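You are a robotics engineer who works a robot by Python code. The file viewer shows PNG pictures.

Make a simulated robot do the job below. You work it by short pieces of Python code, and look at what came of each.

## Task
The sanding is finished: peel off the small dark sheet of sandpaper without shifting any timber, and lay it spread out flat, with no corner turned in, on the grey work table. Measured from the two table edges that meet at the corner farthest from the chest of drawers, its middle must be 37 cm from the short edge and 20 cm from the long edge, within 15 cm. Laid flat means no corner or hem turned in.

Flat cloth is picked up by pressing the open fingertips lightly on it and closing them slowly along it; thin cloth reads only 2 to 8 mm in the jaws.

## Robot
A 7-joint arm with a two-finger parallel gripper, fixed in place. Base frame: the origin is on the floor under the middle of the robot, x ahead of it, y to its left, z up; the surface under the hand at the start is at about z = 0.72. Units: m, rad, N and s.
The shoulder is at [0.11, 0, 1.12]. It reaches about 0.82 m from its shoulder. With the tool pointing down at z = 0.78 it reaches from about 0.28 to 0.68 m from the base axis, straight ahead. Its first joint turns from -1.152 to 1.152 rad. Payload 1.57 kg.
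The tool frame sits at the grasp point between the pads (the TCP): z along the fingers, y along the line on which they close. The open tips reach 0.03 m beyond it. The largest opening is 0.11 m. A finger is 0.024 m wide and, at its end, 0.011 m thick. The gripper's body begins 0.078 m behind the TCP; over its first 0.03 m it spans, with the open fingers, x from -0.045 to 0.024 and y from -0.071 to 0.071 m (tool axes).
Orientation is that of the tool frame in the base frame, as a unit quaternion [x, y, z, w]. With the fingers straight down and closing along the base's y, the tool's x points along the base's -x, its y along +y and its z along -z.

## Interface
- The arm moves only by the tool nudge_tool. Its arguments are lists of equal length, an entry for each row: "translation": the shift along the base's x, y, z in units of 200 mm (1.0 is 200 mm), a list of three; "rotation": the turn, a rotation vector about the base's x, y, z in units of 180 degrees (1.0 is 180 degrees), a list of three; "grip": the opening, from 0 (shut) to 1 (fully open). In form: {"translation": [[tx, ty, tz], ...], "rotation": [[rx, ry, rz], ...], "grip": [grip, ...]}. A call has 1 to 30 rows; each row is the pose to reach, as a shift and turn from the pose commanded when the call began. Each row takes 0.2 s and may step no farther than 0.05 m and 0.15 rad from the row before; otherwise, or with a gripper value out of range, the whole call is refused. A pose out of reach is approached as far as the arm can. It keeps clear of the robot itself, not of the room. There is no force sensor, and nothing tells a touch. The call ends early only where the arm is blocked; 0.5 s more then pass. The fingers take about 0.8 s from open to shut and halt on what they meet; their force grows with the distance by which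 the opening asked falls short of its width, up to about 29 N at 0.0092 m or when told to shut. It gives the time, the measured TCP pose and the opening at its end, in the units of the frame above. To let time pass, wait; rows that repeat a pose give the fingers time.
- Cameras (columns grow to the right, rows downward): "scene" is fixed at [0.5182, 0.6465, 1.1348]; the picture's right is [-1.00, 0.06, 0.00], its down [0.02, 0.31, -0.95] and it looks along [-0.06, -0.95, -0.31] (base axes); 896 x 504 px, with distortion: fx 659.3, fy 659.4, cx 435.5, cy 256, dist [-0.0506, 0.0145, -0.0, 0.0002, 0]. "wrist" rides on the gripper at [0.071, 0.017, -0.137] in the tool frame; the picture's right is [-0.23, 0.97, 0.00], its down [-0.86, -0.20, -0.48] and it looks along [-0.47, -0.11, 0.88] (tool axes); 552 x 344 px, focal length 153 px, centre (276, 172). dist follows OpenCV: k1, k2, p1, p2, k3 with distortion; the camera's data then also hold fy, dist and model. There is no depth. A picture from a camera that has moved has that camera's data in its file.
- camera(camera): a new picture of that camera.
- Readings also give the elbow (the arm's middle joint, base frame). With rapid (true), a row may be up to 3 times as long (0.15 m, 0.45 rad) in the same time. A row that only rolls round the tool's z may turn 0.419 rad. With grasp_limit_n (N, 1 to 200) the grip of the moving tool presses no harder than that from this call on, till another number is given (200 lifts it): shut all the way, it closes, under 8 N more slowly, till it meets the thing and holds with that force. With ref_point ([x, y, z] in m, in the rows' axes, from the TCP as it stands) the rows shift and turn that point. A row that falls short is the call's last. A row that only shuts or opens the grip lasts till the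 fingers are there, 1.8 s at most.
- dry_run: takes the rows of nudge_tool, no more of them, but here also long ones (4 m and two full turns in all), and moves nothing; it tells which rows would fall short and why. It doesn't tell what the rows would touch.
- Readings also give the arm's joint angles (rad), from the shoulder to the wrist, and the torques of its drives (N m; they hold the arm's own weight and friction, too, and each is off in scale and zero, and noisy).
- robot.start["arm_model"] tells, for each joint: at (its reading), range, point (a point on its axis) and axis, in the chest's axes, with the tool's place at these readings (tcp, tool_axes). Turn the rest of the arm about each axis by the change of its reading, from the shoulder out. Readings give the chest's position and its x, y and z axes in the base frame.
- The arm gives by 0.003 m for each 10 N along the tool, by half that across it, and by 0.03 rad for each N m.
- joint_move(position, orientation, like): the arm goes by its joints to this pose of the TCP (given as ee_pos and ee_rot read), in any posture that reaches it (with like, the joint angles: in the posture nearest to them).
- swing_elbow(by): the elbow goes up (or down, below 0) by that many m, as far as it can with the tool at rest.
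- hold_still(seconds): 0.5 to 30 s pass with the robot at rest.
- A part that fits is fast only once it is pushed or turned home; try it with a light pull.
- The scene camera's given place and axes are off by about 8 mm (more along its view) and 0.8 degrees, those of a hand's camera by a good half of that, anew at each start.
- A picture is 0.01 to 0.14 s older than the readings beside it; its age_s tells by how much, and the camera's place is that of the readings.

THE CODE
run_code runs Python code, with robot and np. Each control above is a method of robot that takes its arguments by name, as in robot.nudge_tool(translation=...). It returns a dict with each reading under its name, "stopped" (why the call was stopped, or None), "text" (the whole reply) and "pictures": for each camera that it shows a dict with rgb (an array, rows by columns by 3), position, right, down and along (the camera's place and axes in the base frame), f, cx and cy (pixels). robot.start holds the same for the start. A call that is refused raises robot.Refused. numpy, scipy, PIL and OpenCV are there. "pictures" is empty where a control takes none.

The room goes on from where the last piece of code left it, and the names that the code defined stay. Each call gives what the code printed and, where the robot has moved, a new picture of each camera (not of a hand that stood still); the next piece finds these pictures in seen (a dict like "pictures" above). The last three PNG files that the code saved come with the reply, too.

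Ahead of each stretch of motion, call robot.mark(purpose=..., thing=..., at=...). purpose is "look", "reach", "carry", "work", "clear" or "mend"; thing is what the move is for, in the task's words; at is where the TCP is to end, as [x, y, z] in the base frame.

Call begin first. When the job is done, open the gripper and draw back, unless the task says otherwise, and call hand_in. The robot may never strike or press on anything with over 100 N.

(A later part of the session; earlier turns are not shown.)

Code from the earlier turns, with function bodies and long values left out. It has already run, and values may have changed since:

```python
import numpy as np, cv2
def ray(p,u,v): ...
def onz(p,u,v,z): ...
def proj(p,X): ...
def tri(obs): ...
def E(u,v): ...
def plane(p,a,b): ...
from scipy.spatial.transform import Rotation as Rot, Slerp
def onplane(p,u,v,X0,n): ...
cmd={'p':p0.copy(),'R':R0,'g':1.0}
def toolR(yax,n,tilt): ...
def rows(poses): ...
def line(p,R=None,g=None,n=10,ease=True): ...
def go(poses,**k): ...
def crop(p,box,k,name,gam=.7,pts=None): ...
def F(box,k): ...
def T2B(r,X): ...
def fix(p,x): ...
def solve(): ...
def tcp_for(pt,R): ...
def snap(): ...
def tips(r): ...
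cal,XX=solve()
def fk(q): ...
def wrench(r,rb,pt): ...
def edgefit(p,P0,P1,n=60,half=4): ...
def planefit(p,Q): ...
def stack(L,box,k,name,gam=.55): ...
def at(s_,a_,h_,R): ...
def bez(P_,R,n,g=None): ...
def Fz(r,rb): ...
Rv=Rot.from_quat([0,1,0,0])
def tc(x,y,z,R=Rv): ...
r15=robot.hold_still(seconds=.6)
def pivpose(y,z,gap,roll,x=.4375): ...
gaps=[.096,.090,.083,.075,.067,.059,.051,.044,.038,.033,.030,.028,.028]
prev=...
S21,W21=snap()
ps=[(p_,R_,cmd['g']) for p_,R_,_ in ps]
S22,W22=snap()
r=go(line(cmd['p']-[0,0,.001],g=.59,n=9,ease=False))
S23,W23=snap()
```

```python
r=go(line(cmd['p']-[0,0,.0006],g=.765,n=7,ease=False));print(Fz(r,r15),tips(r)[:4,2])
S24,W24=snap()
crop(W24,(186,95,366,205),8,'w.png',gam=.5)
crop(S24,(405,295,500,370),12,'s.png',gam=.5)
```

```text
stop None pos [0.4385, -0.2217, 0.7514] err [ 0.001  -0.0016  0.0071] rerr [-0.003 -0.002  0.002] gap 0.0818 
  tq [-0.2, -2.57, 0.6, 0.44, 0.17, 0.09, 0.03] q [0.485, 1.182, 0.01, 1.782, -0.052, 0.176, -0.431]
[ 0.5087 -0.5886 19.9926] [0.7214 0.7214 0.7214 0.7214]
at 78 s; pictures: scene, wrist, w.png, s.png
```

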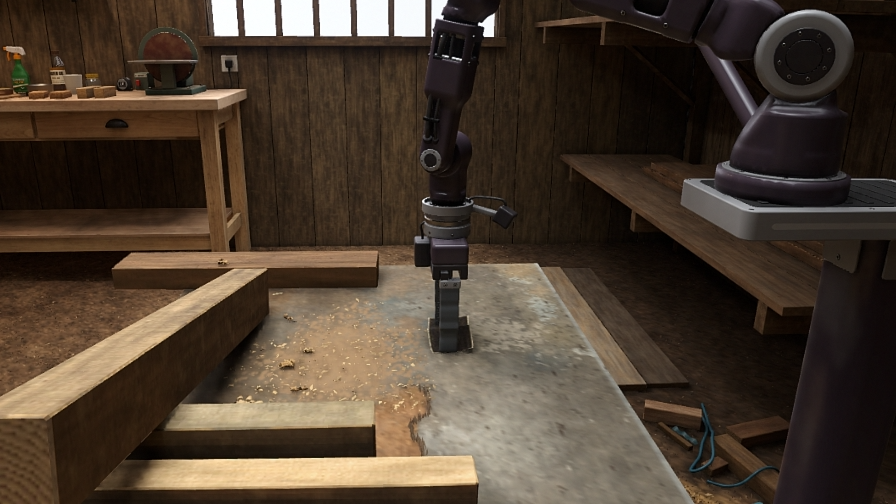

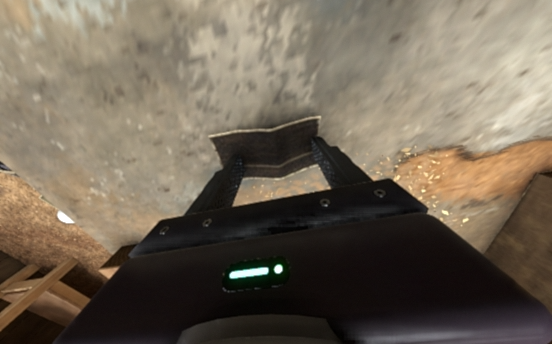

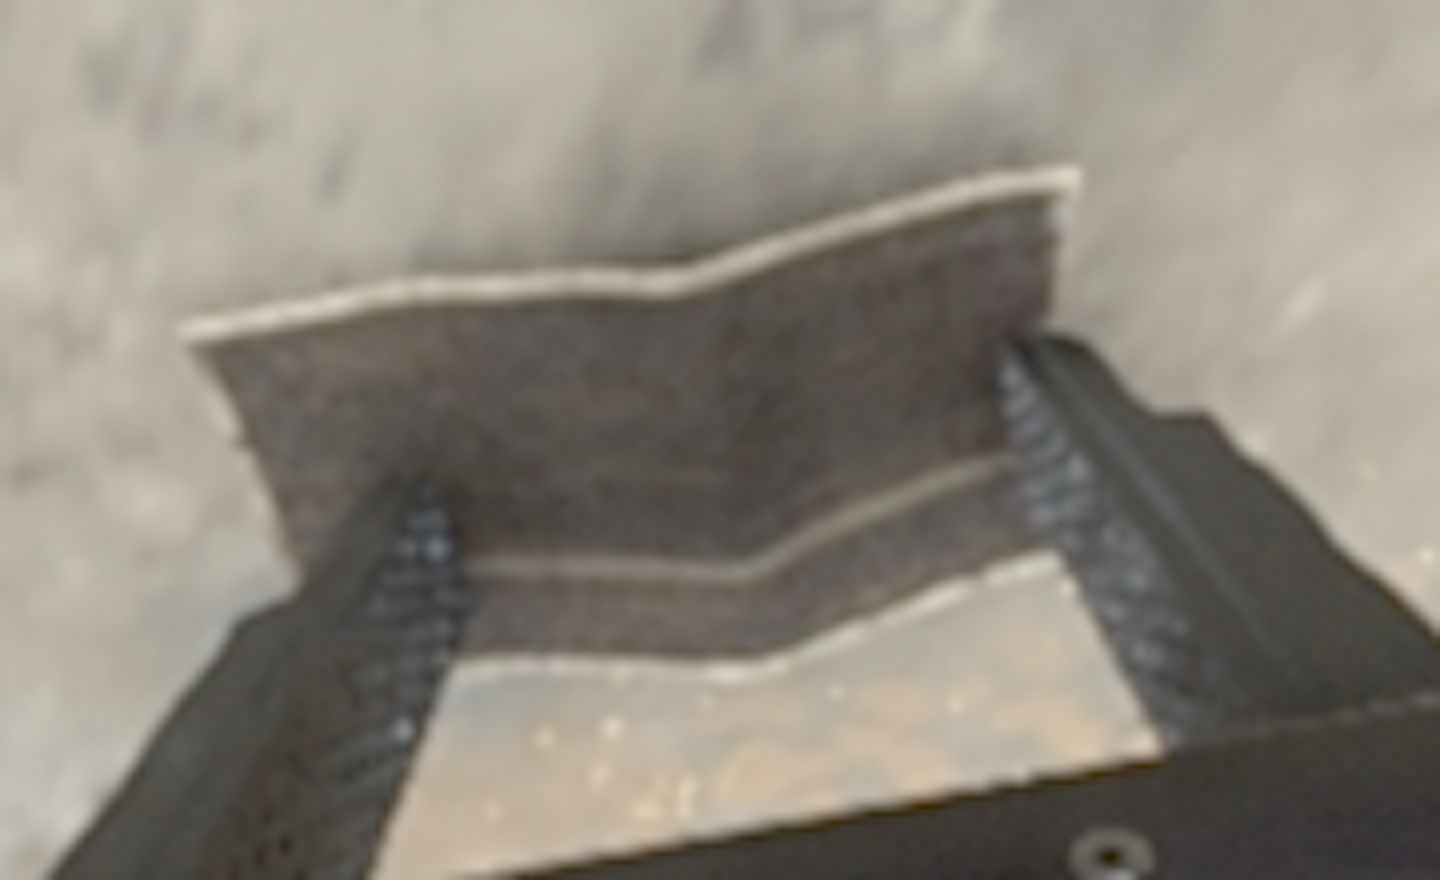

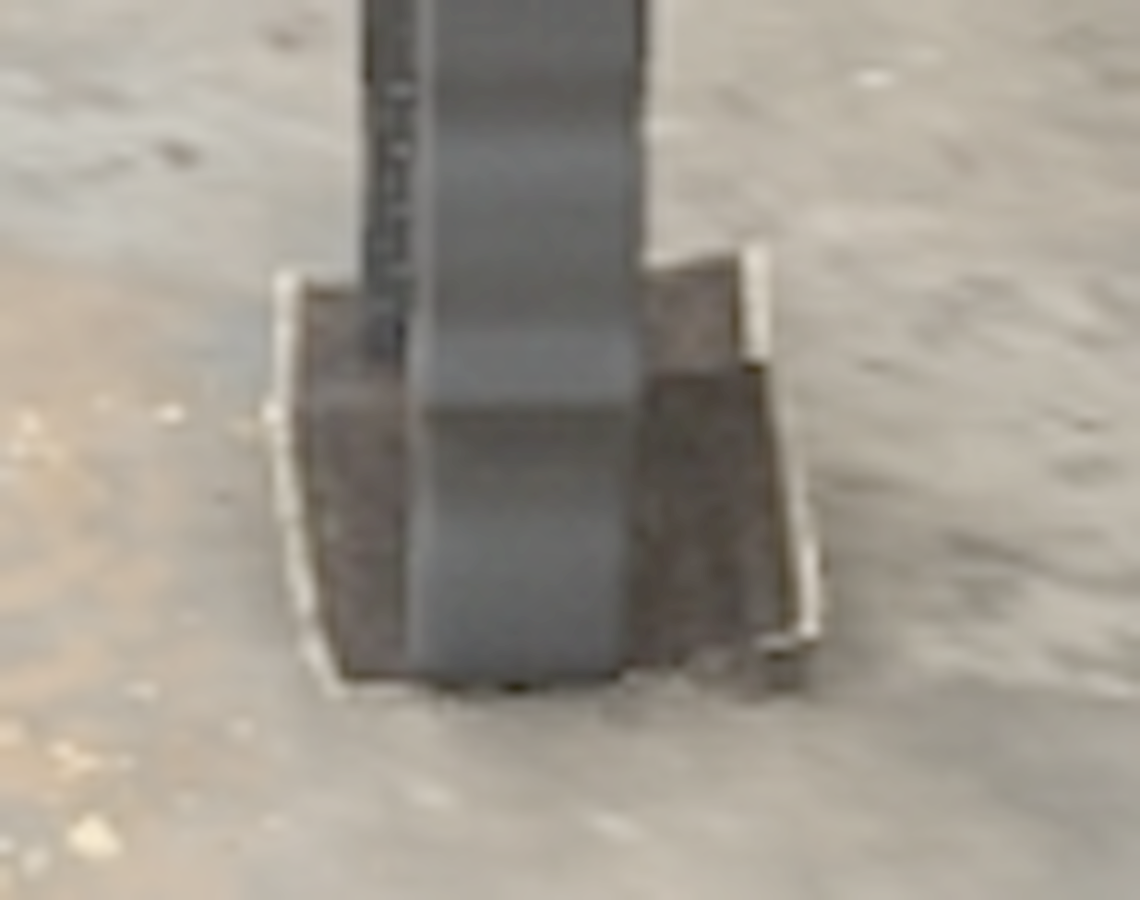

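```python
r=go(line(cmd['p']-[0,0,.0006],g=.83,n=4,ease=False));print(Fz(r,r15),tips(r)[:4,2])
S25,W25=snap()
crop(W25,(186,95,366,205),8,'w.png',gam=.5)
crop(S25,(405,295,500,370),12,'s.png',gam=.5)
```

```text
stop None pos [0.4386, -0.2216, 0.7514] err [ 0.0011 -0.0015  0.0077] rerr [-0.003 -0.002  0.002] gap 0.0896 
  tq [-0.54, -0.92, 0.68, 0.08, 0.14, 0.02, 0.06] q [0.483, 1.182, 0.01, 1.778, -0.054, 0.182, -0.429]
[ 0.1766 -0.5032 24.0626] [0.7214 0.7214 0.7214 0.7214]
at 79 s; pictures: scene, wrist, w.png, s.png
```

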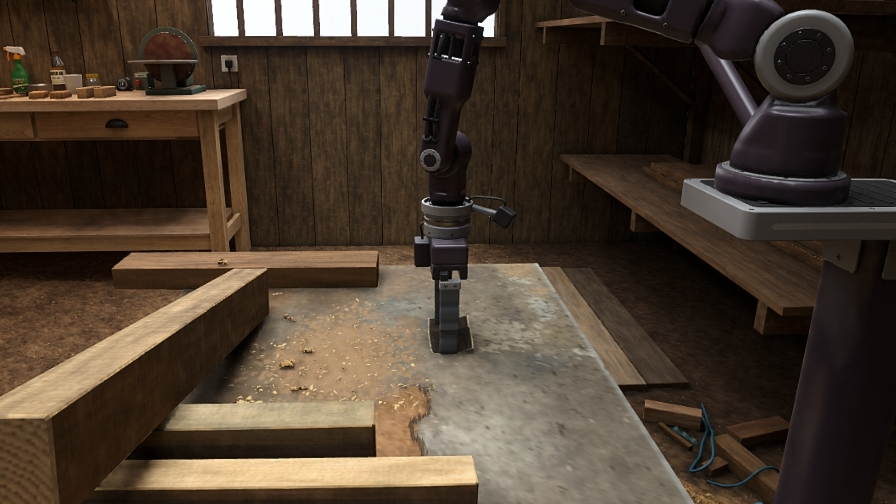

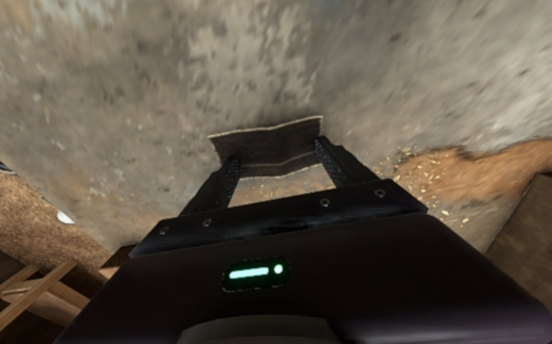

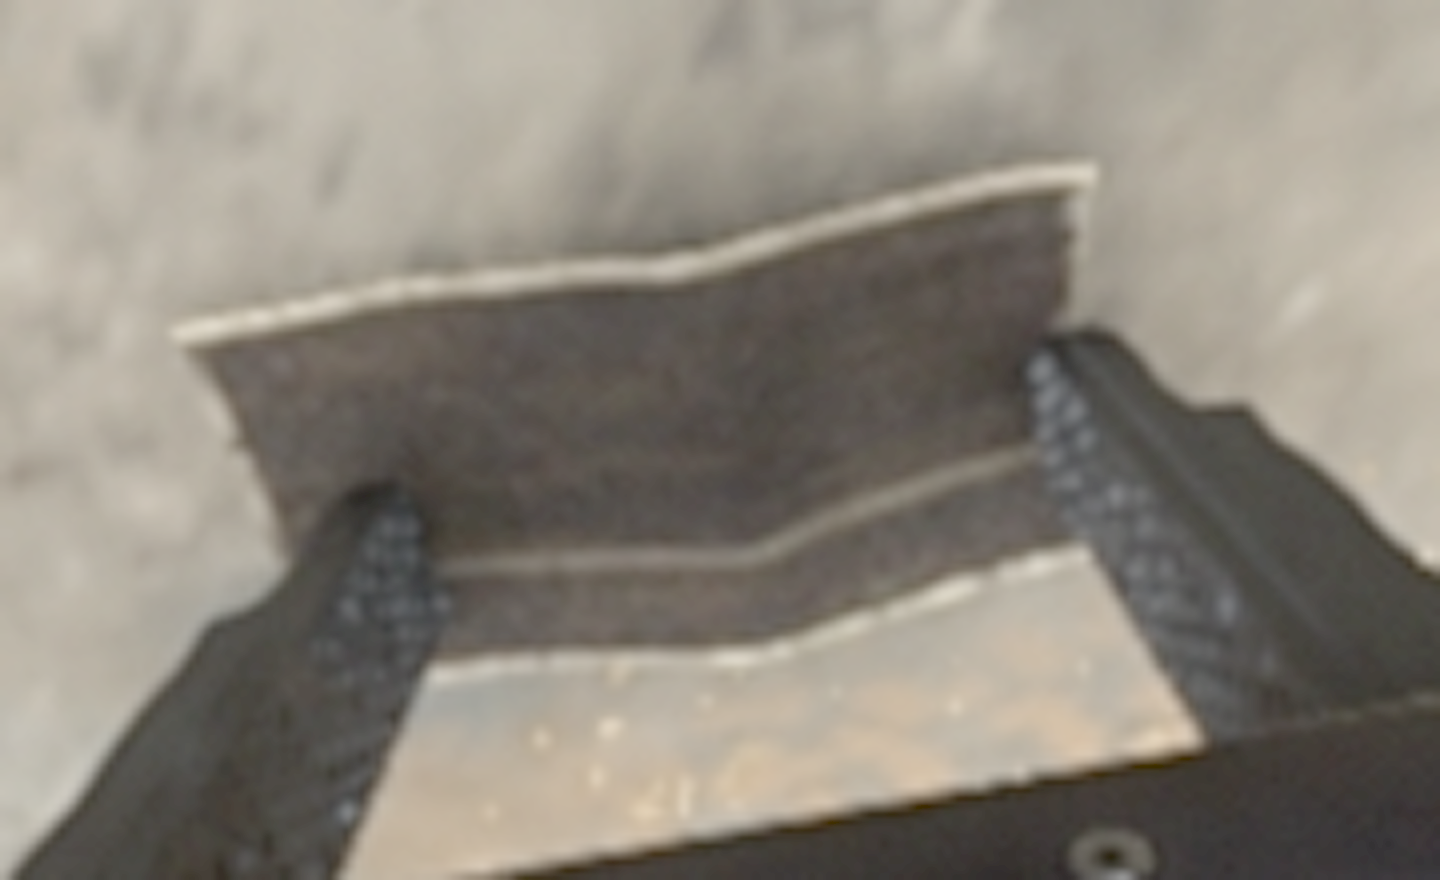

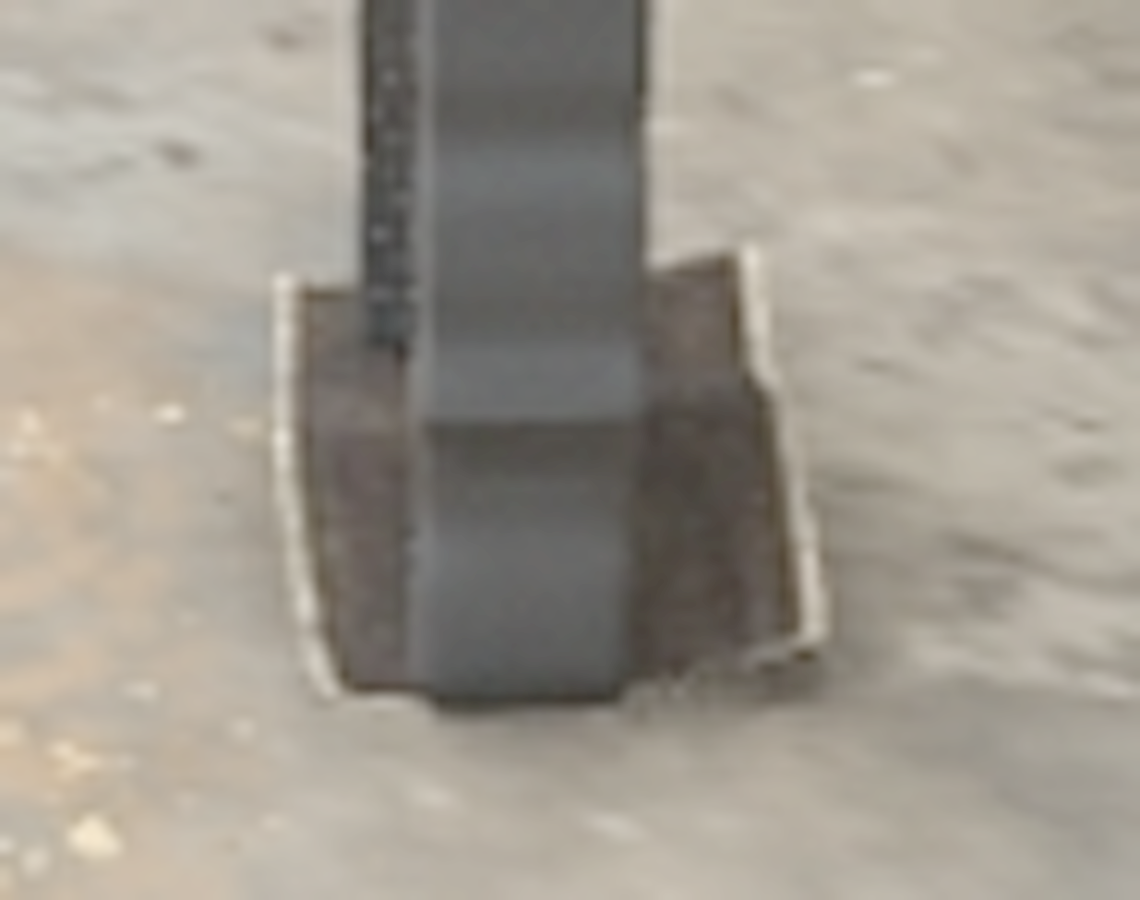

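```python
rh=robot.hold_still(seconds=2.5);print(rh['finger_gap'])
S26,W26=snap()
robot.mark(purpose='clear',thing='small dark sheet of sandpaper',at=[.4375,-.22,.785])
c=cmd['p'].copy()
ps=[(np.array([c[0],c[1],z_]),Rv,cmd['g']) for z_ in (.748,.752,.757,.765,.775,.783,.785)]
r27=go(ps)
S27,W27=snap()
stack([W26,W27],(186,85,366,195),7,'w.png',gam=.5)
crop(S27,(405,295,500,370),12,'s.png',gam=.5)
```

```text
0.0896
stop None pos [0.4373, -0.2218, 0.7845] err [-0.0002 -0.0017 -0.0005] rerr [0.    0.    0.002] gap 0.0918 
  tq [0.0, -10.94, -0.21, -1.37, -0.11, 0.22, 0.05] q [0.483, 1.087, 0.012, 1.833, -0.049, 0.223, -0.431]
at 83 s; pictures: scene, wrist, w.png, s.png
```

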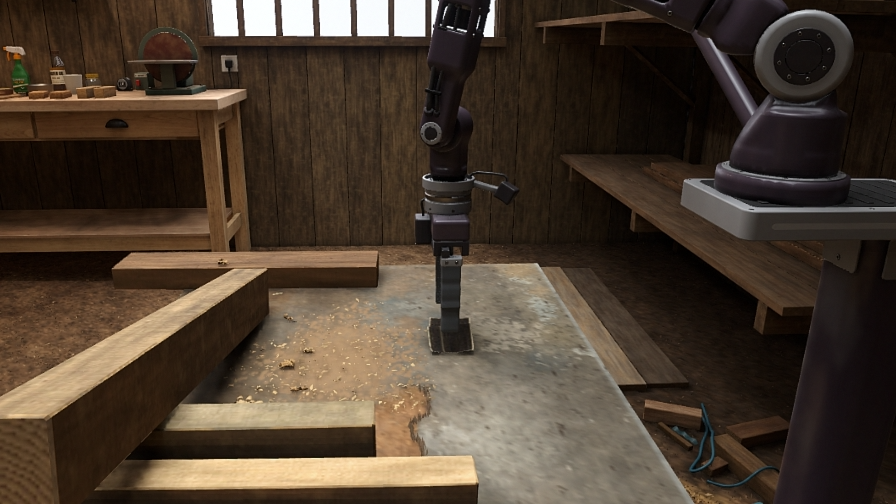

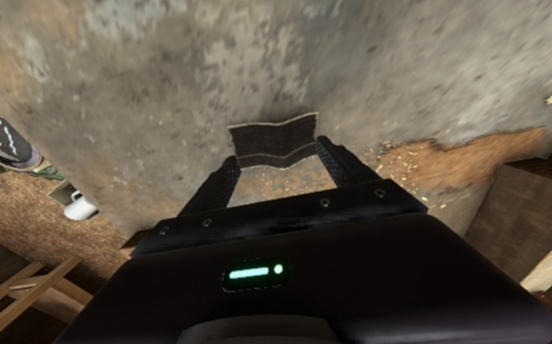

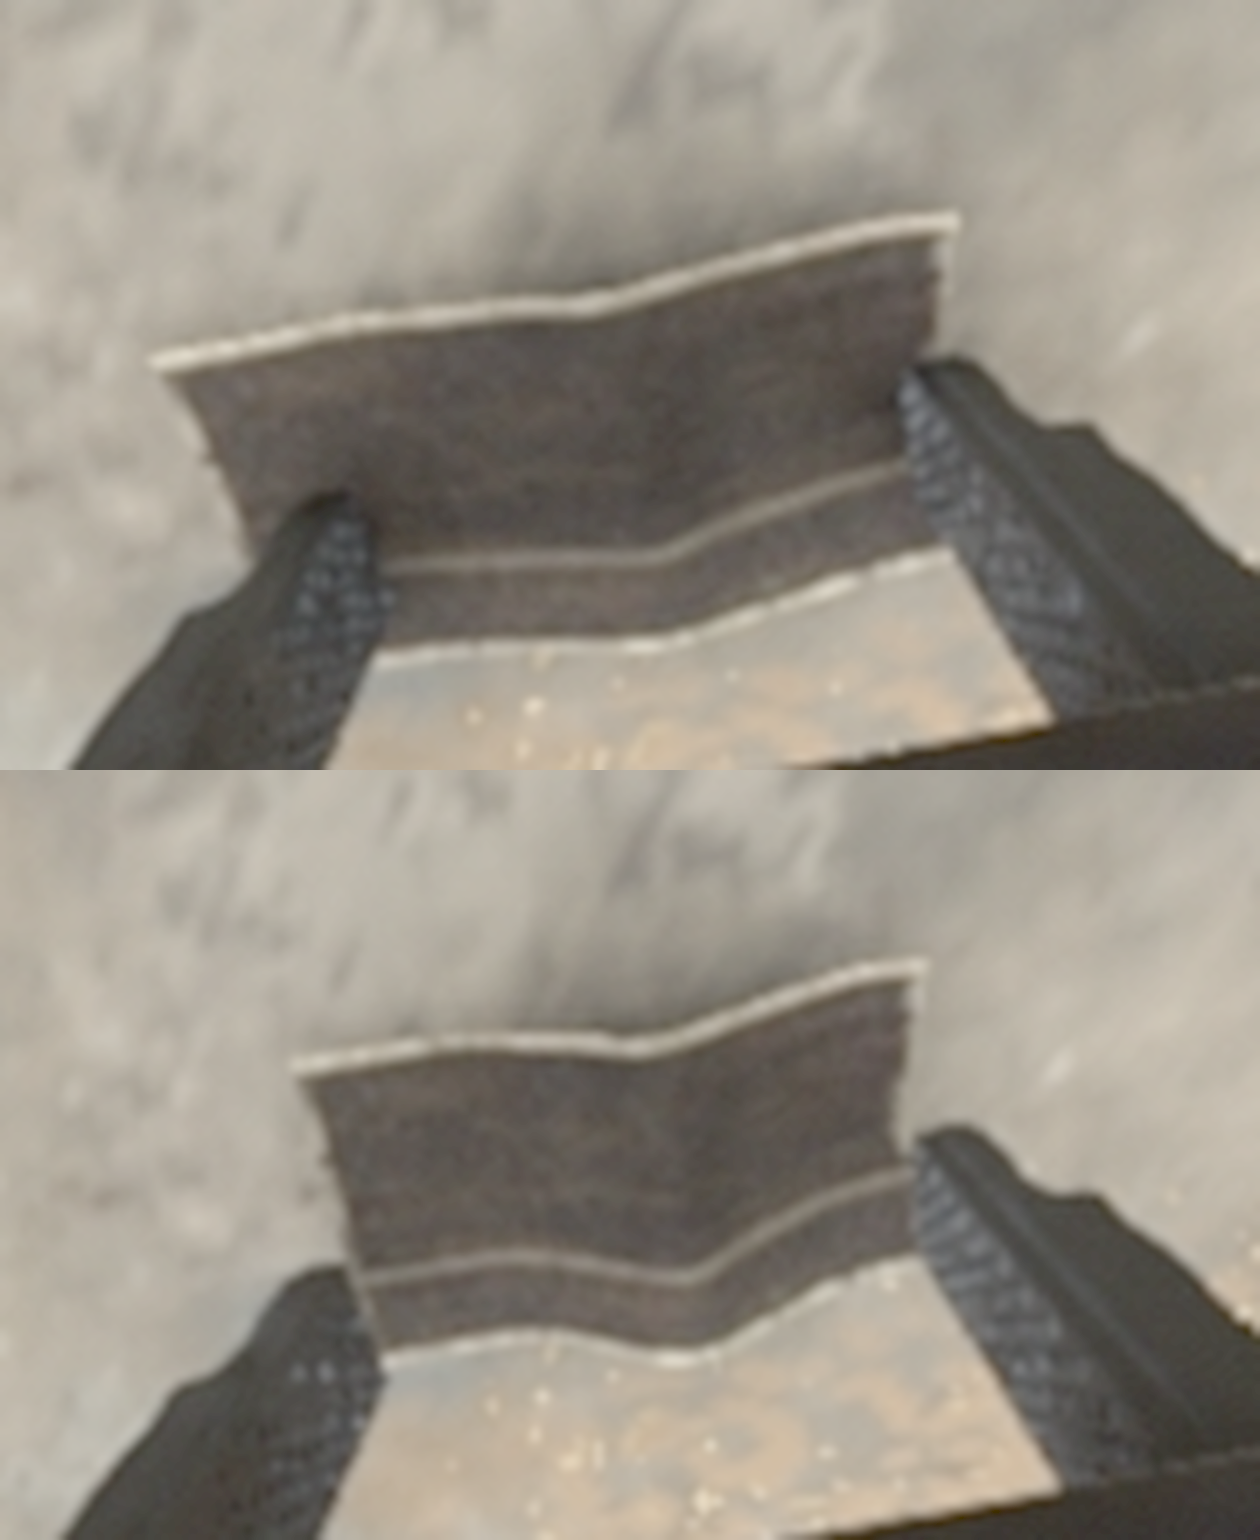

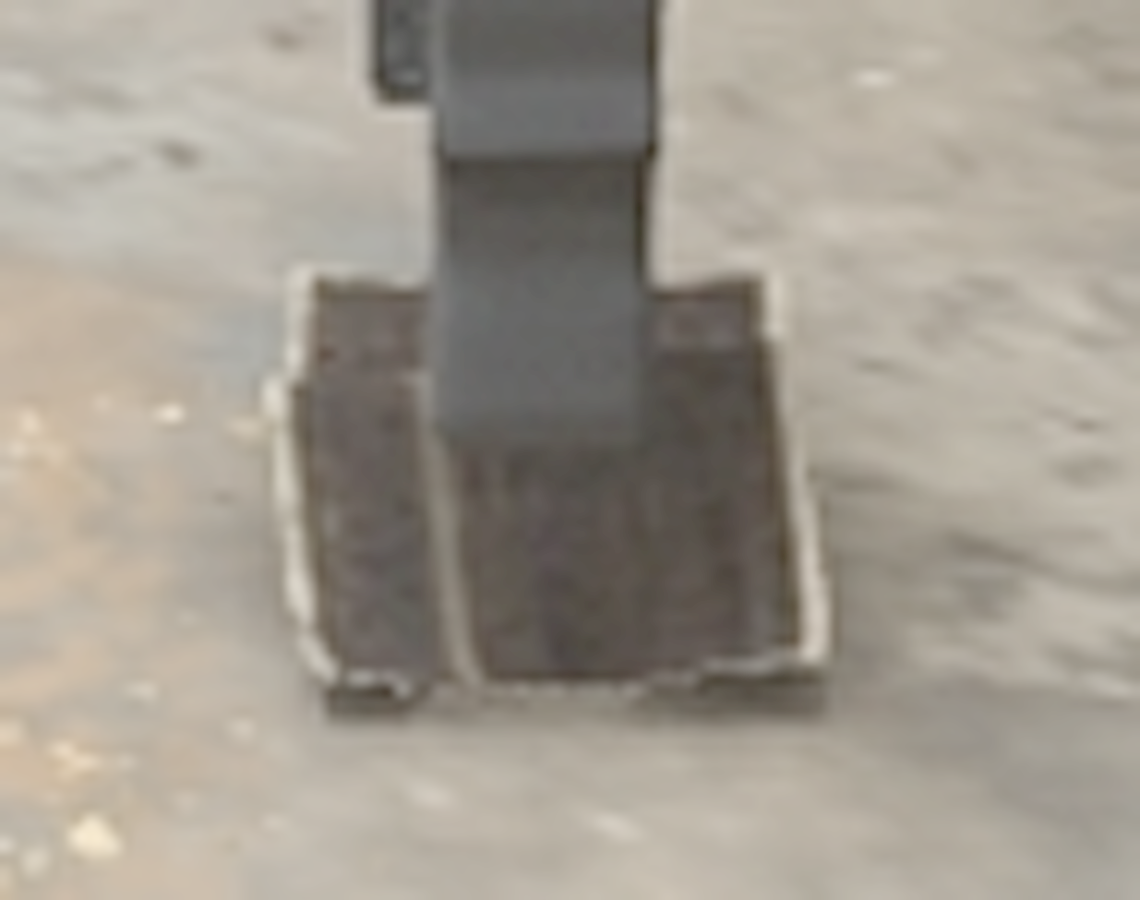

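```python
W27c=fix(W27,cal[6:12]);S27c=fix(S27,cal[:6]);h6=F((186,85),7);h7=F((405,295),12)
for n,s_,w_ in [('-y near',(783,272),(292,1064-770)),('-y far',(293,268),(388,1370-770)),('+y near',(830,665),(930,960-770)),('ridge near',(782,345),(635,1045-770)),('ridge far',(266,385),(690,1365-770))]:
    print(n,tri([(S27c,*h7(*s_)),(W27c,*h6(*w_))]))
print('+y far',onz(S27c,*h7(325,685),.724))
for n,w_ in [('-y valley near',(470,1038-770)),('-y valley far',(535,1330-770)),('+y valley near',(860,968-770)),('+y valley far',(840,1285-770))]:
    print(n,onz(W27c,*h6(*w_),.722))
```

```text
-y near (array([ 0.397 , -0.271 ,  0.7291]), [0.0002, 0.0002])
-y far (array([ 0.4583, -0.2753,  0.7286]), [0.0012, 0.0012])
+y near (array([ 0.4044, -0.1627,  0.7271]), [0.0004, 0.0004])
ridge near (array([ 0.404 , -0.2121,  0.745 ]), [0.0003, 0.0003])
ridge far (array([ 0.4648, -0.2158,  0.7391]), [0.0011, 0.0011])
+y far [ 0.4615 -0.1669  0.724 ]
-y valley near [ 0.4005 -0.2413  0.722 ]
-y valley far [ 0.4579 -0.2454  0.722 ]
+y valley near [ 0.4043 -0.1733  0.722 ]
+y valley far [ 0.4616 -0.1846  0.722 ]
at 83 s; pictures: none, as the robot has not moved
```

```python
robot.mark(purpose='work',thing='small dark sheet of sandpaper',at=[.432,-.216,.751])
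ps=[(tc(.436,-.219,.756),Rv,.55),(tc(.434,-.218,.756),Rv,.25),(tc(.432,-.216,.756),Rv,0.),(tc(.431,-.2155,.755),Rv,0.),(tc(.431,-.2155,.753),Rv,0.),(tc(.431,-.2155,.750),Rv,0.)]+[(tc(.431,-.2155,z_),Rv,0.) for z_ in (.746,.741,.736,.731,.727,.724,.721,.718,.716)]
r28=go(ps);print(Fz(r28,r27),tips(r28)[:4,2])
S28,W28=snap()
crop(W28,(186,95,366,205),8,'w.png',gam=.5)
crop(S28,(405,295,500,370),12,'s.png',gam=.5)
```

```text
stop None pos [0.4318, -0.2154, 0.7513] err [0.0008 0.0001 0.0053] rerr [ 0.    -0.002  0.002] gap 0.0 
  tq [0.0, -5.36, -0.05, -1.49, -0.16, -0.36, 0.1] q [0.476, 1.175, 0.007, 1.82, -0.045, 0.147, -0.429]
[-1.1071  1.5148 16.3979] [0.7213 0.7213 0.7213 0.7213]
at 86 s; pictures: scene, wrist, w.png, s.png
```

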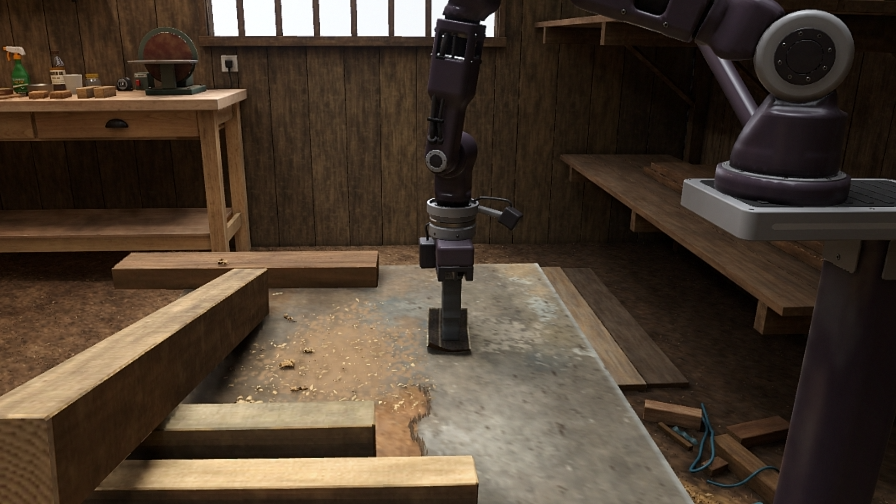

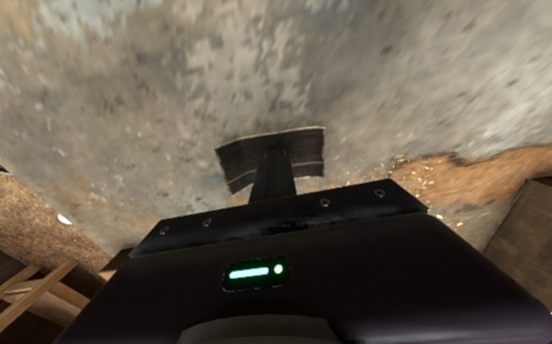

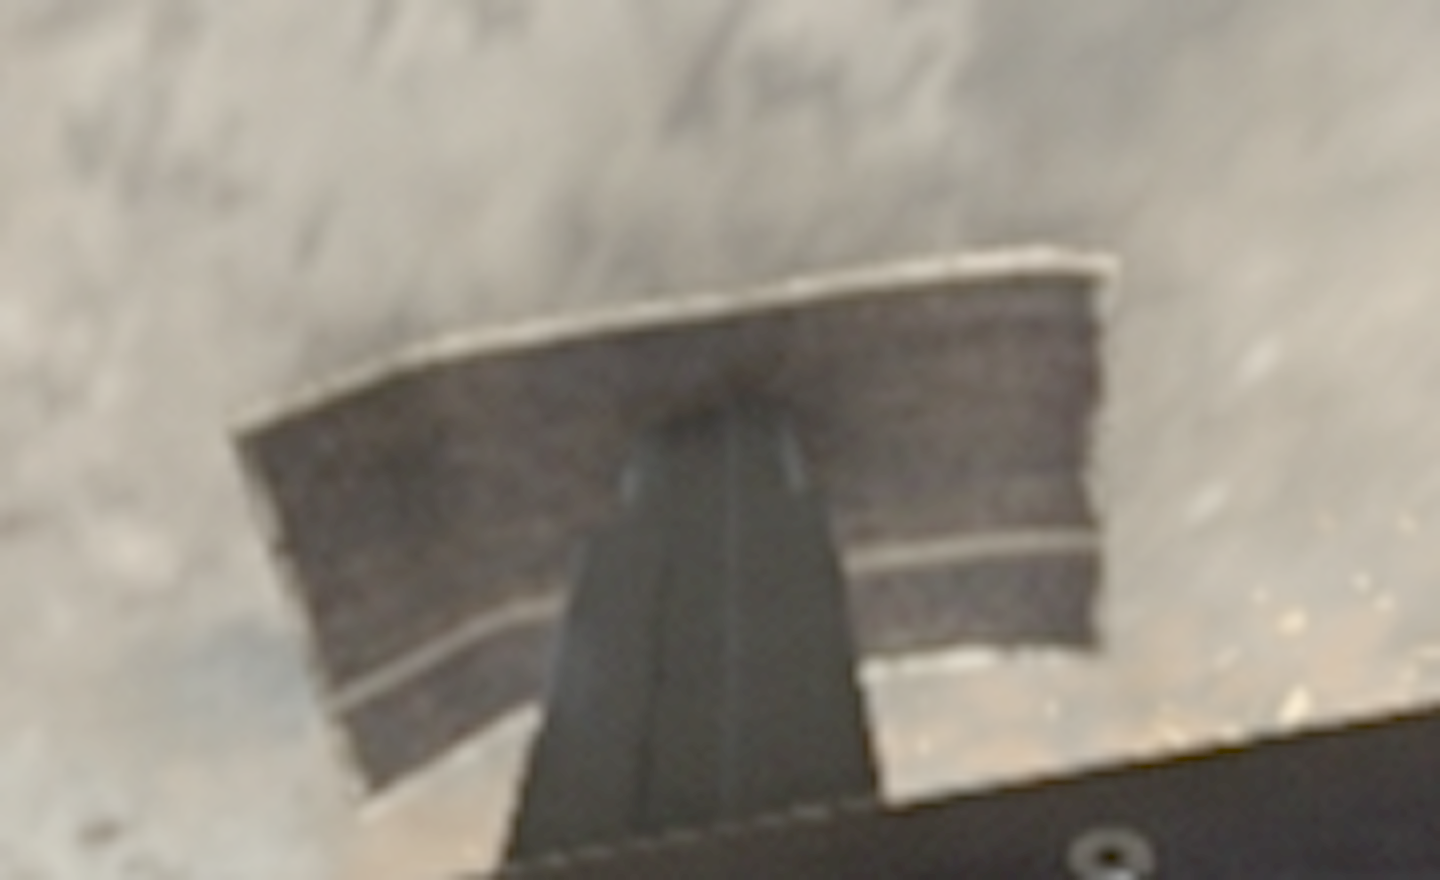

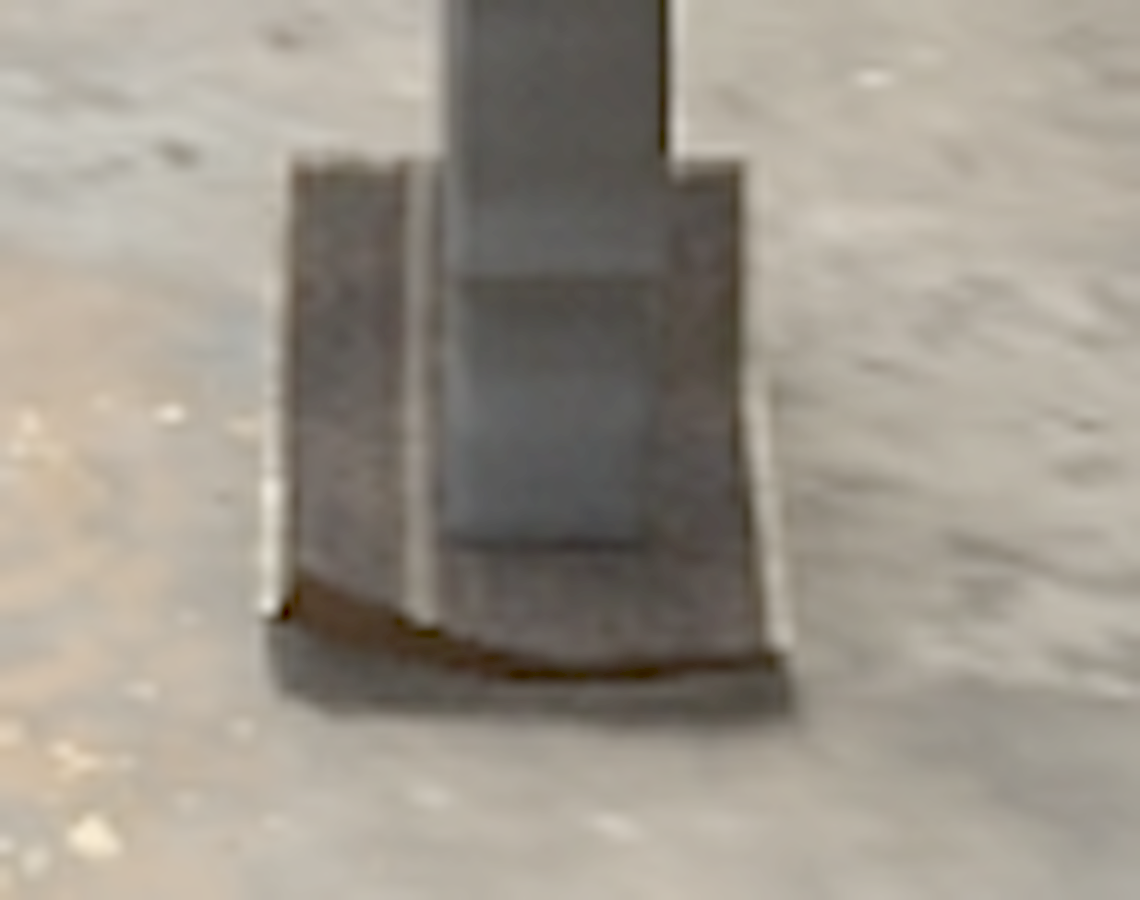

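```python
r=go(line(cmd['p']+[0,-.002,-.0003],g=.6,n=14,ease=False));print(Fz(r,r27),tips(r)[:4,2])
S29,W29=snap()
crop(W29,(176,95,376,215),7,'w.png',gam=.5)
crop(S29,(405,295,500,370),12,'s.png',gam=.5)
```

```text
stop None pos [0.4325, -0.2175, 0.7511] err [0.0015 0.     0.0054] rerr [ 0.002 -0.002 -0.002] gap 0.0606 
  tq [1.57, -4.11, -1.62, -0.94, -0.19, -0.18, 0.02] q [0.482, 1.175, 0.01, 1.817, -0.047, 0.148, -0.431]
[ 1.0655  4.3324 19.1843] [0.7211 0.7212 0.721  0.721 ]
at 95 s; pictures: scene, wrist, w.png, s.png
```

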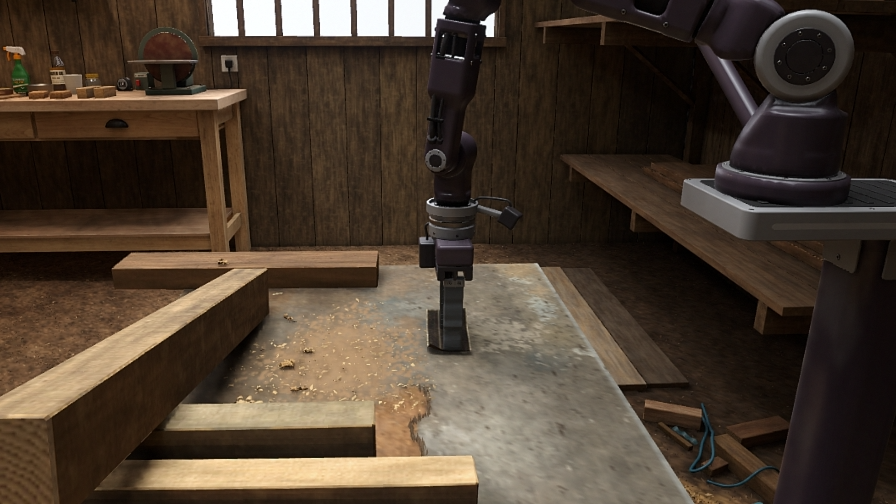

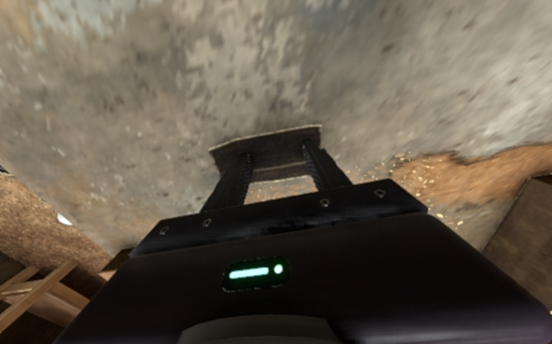

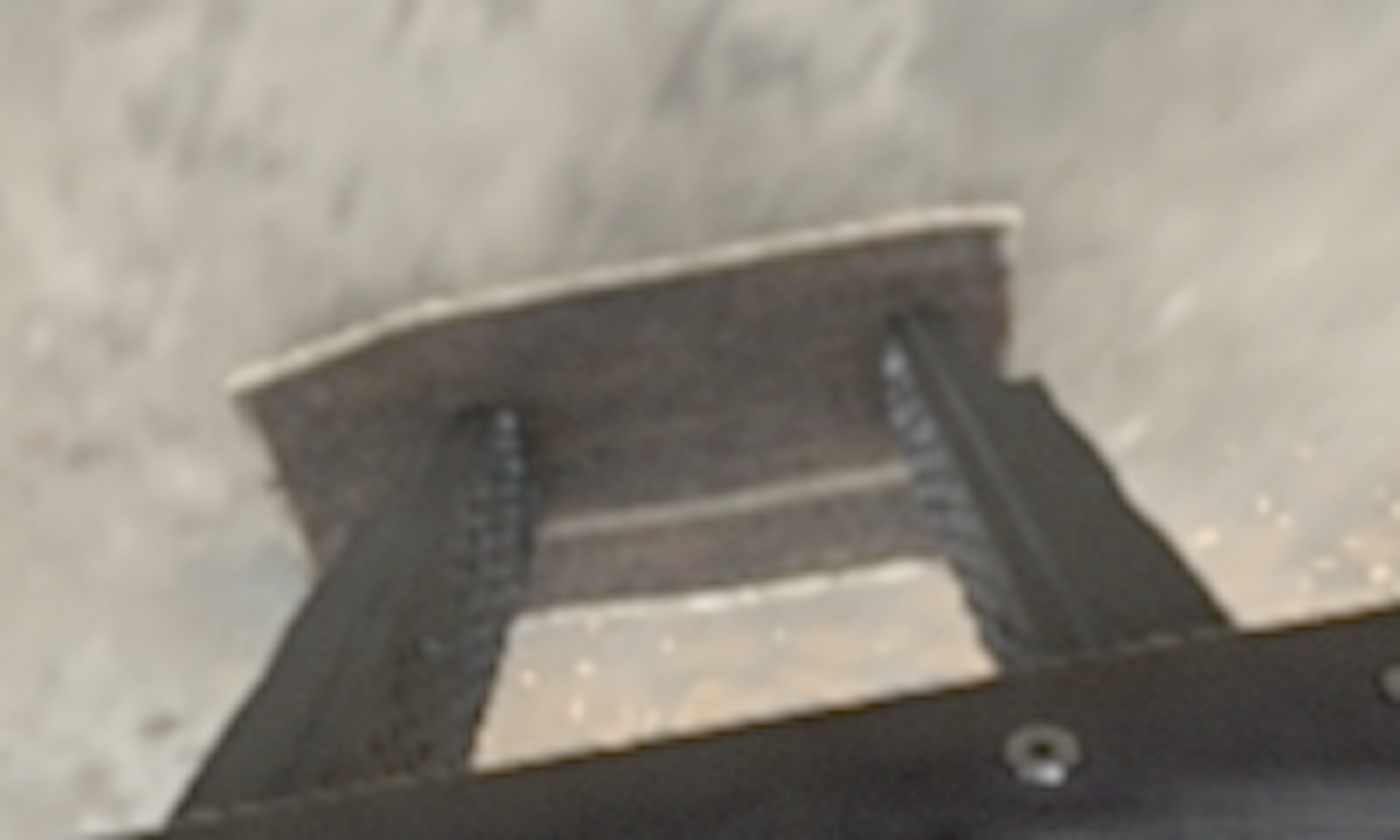

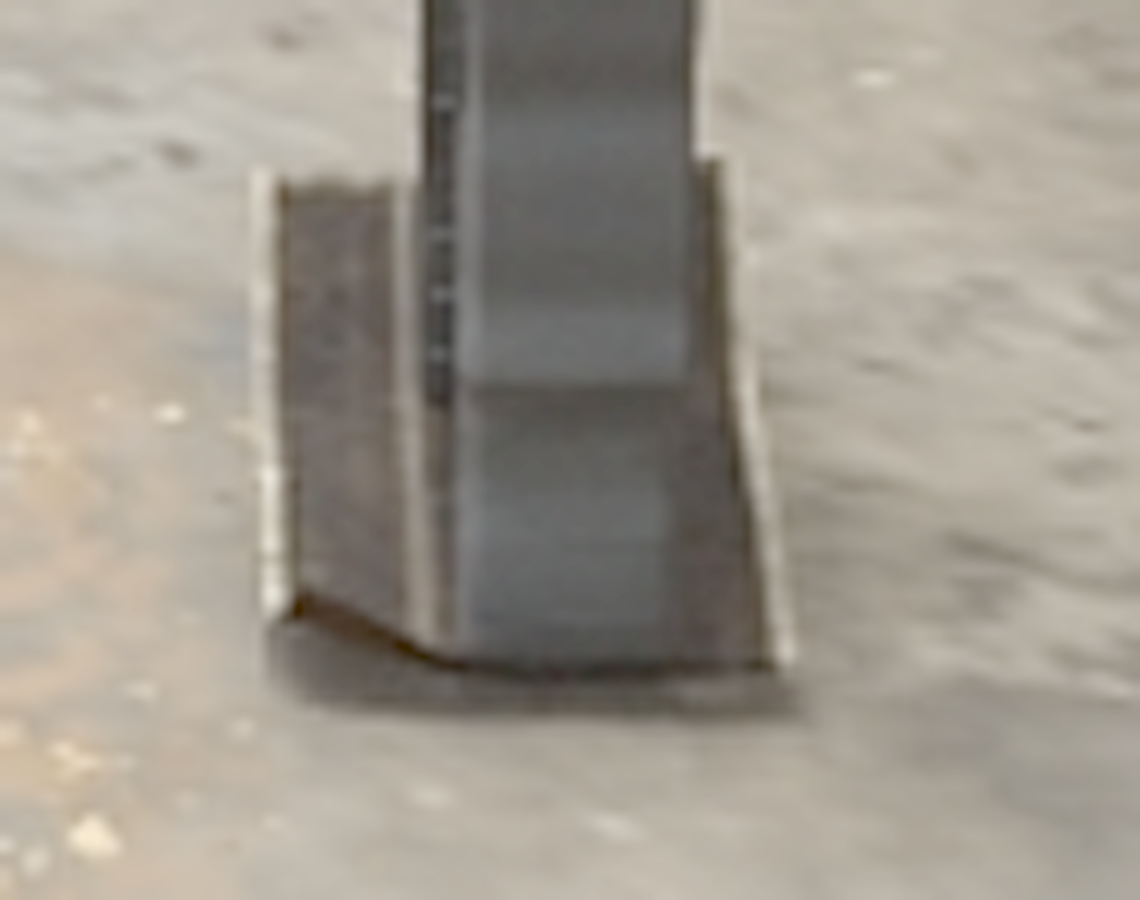

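```python
r=go(line(cmd['p']+[0,-.002,0],g=.92,n=8,ease=False));print(Fz(r,r27),tips(r)[:4,2])
S30,W30=snap()
crop(W30,(176,95,376,215),7,'w.png',gam=.5)
crop(S30,(405,295,500,370),12,'s.png',gam=.5)
```

```text
stop None pos [0.4321, -0.2224, 0.7517] err [ 0.0011 -0.0029  0.006 ] rerr [ 0.002  0.    -0.002] gap 0.1005 
  tq [-1.05, -3.54, 1.7, 0.52, 0.19, 0.25, 0.03] q [0.492, 1.176, 0.01, 1.805, -0.054, 0.161, -0.433]
[-0.1345 -2.598  18.5118] [0.7218 0.7218 0.7216 0.7216]
at 98 s; pictures: scene, wrist, w.png, s.png
```

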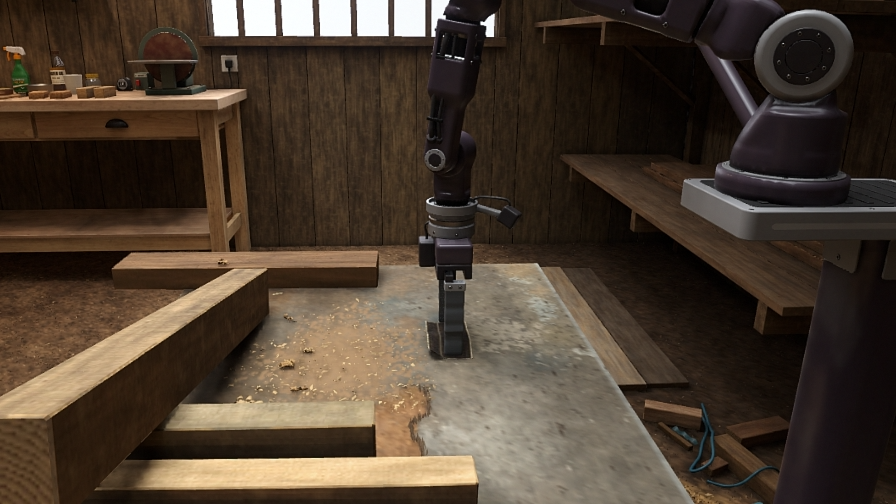

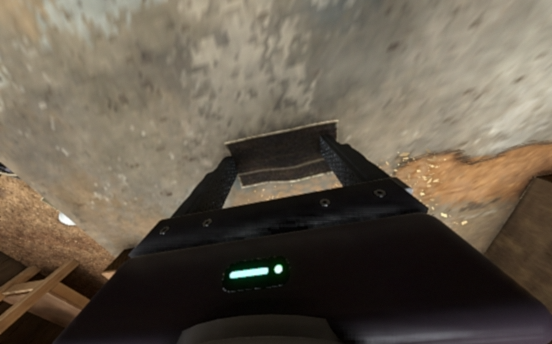

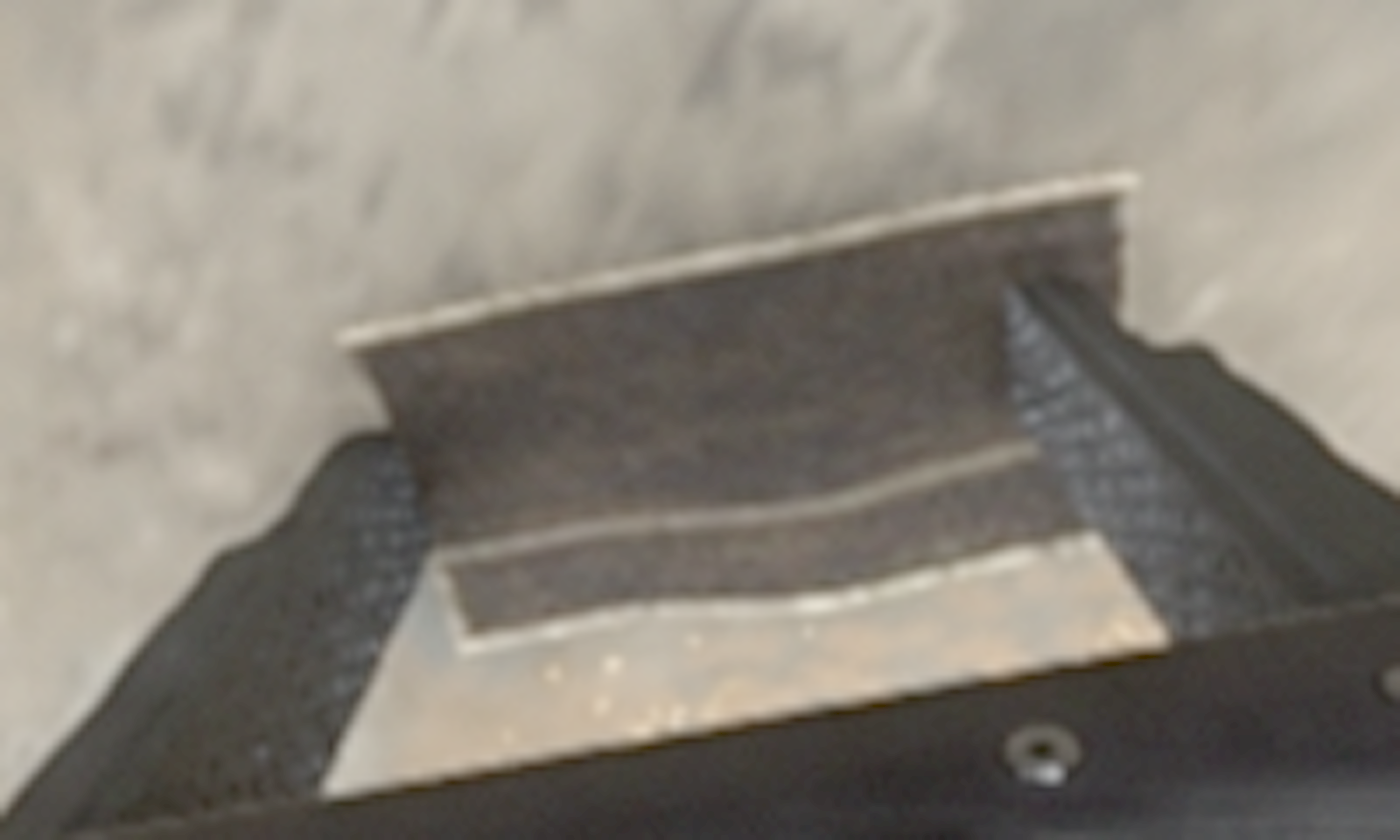

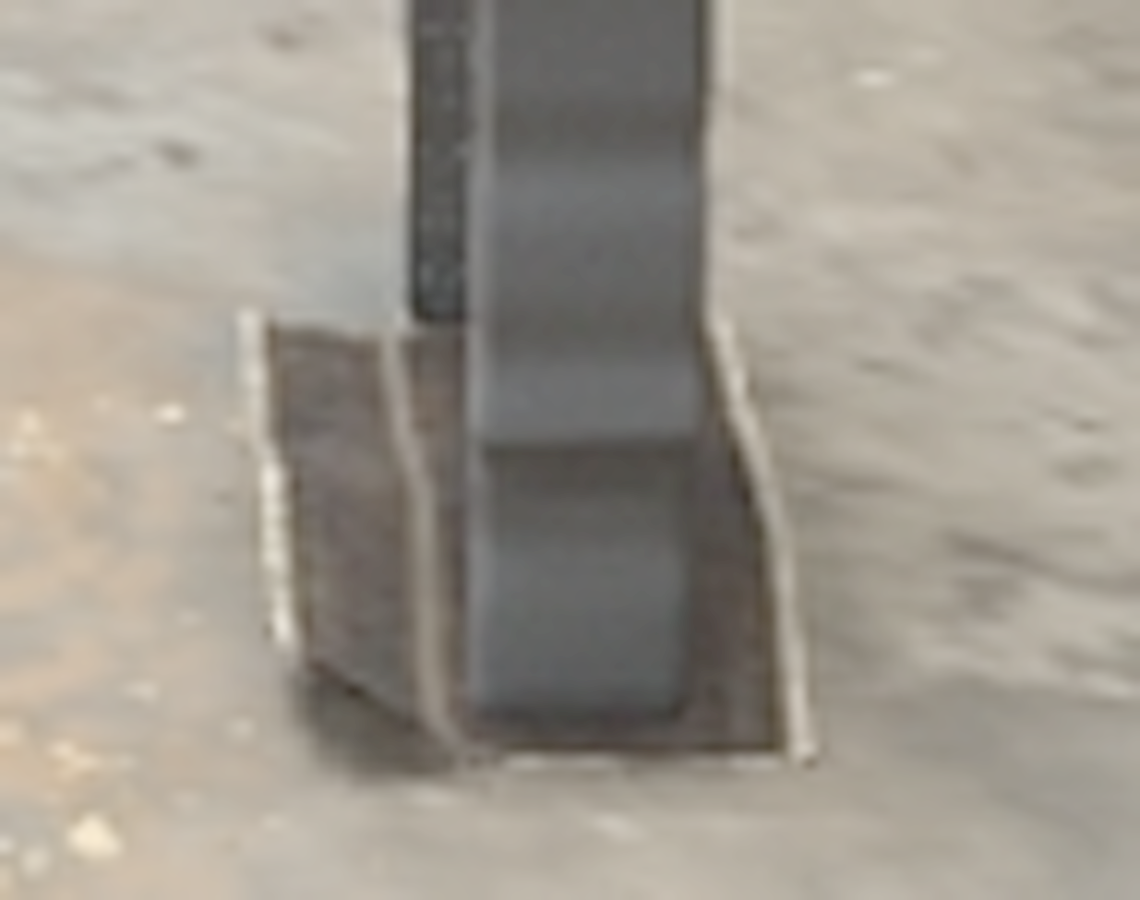

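```python
robot.mark(purpose='clear',thing='small dark sheet of sandpaper',at=[.431,-.22,.785])
c=cmd['p'].copy()
r31=go([(np.array([c[0],c[1],z_]),Rv,cmd['g']) for z_ in (.750,.755,.763,.774,.783,.785)])
S31,W31=snap()
crop(W31,(206,95,356,195),9,'w.png',gam=.5)
crop(S31,(415,305,490,370),14,'s.png',gam=.5)
```

```text
stop None pos [0.431, -0.2203, 0.7847] err [ 0.     -0.0008 -0.0003] rerr [-0.004  0.002 -0.004] gap 0.1013 
  tq [0.28, -10.47, -0.06, -1.65, -0.17, 0.2, 0.04] q [0.482, 1.079, 0.003, 1.859, -0.047, 0.202, -0.431]
at 100 s; pictures: scene, wrist, w.png, s.png
```

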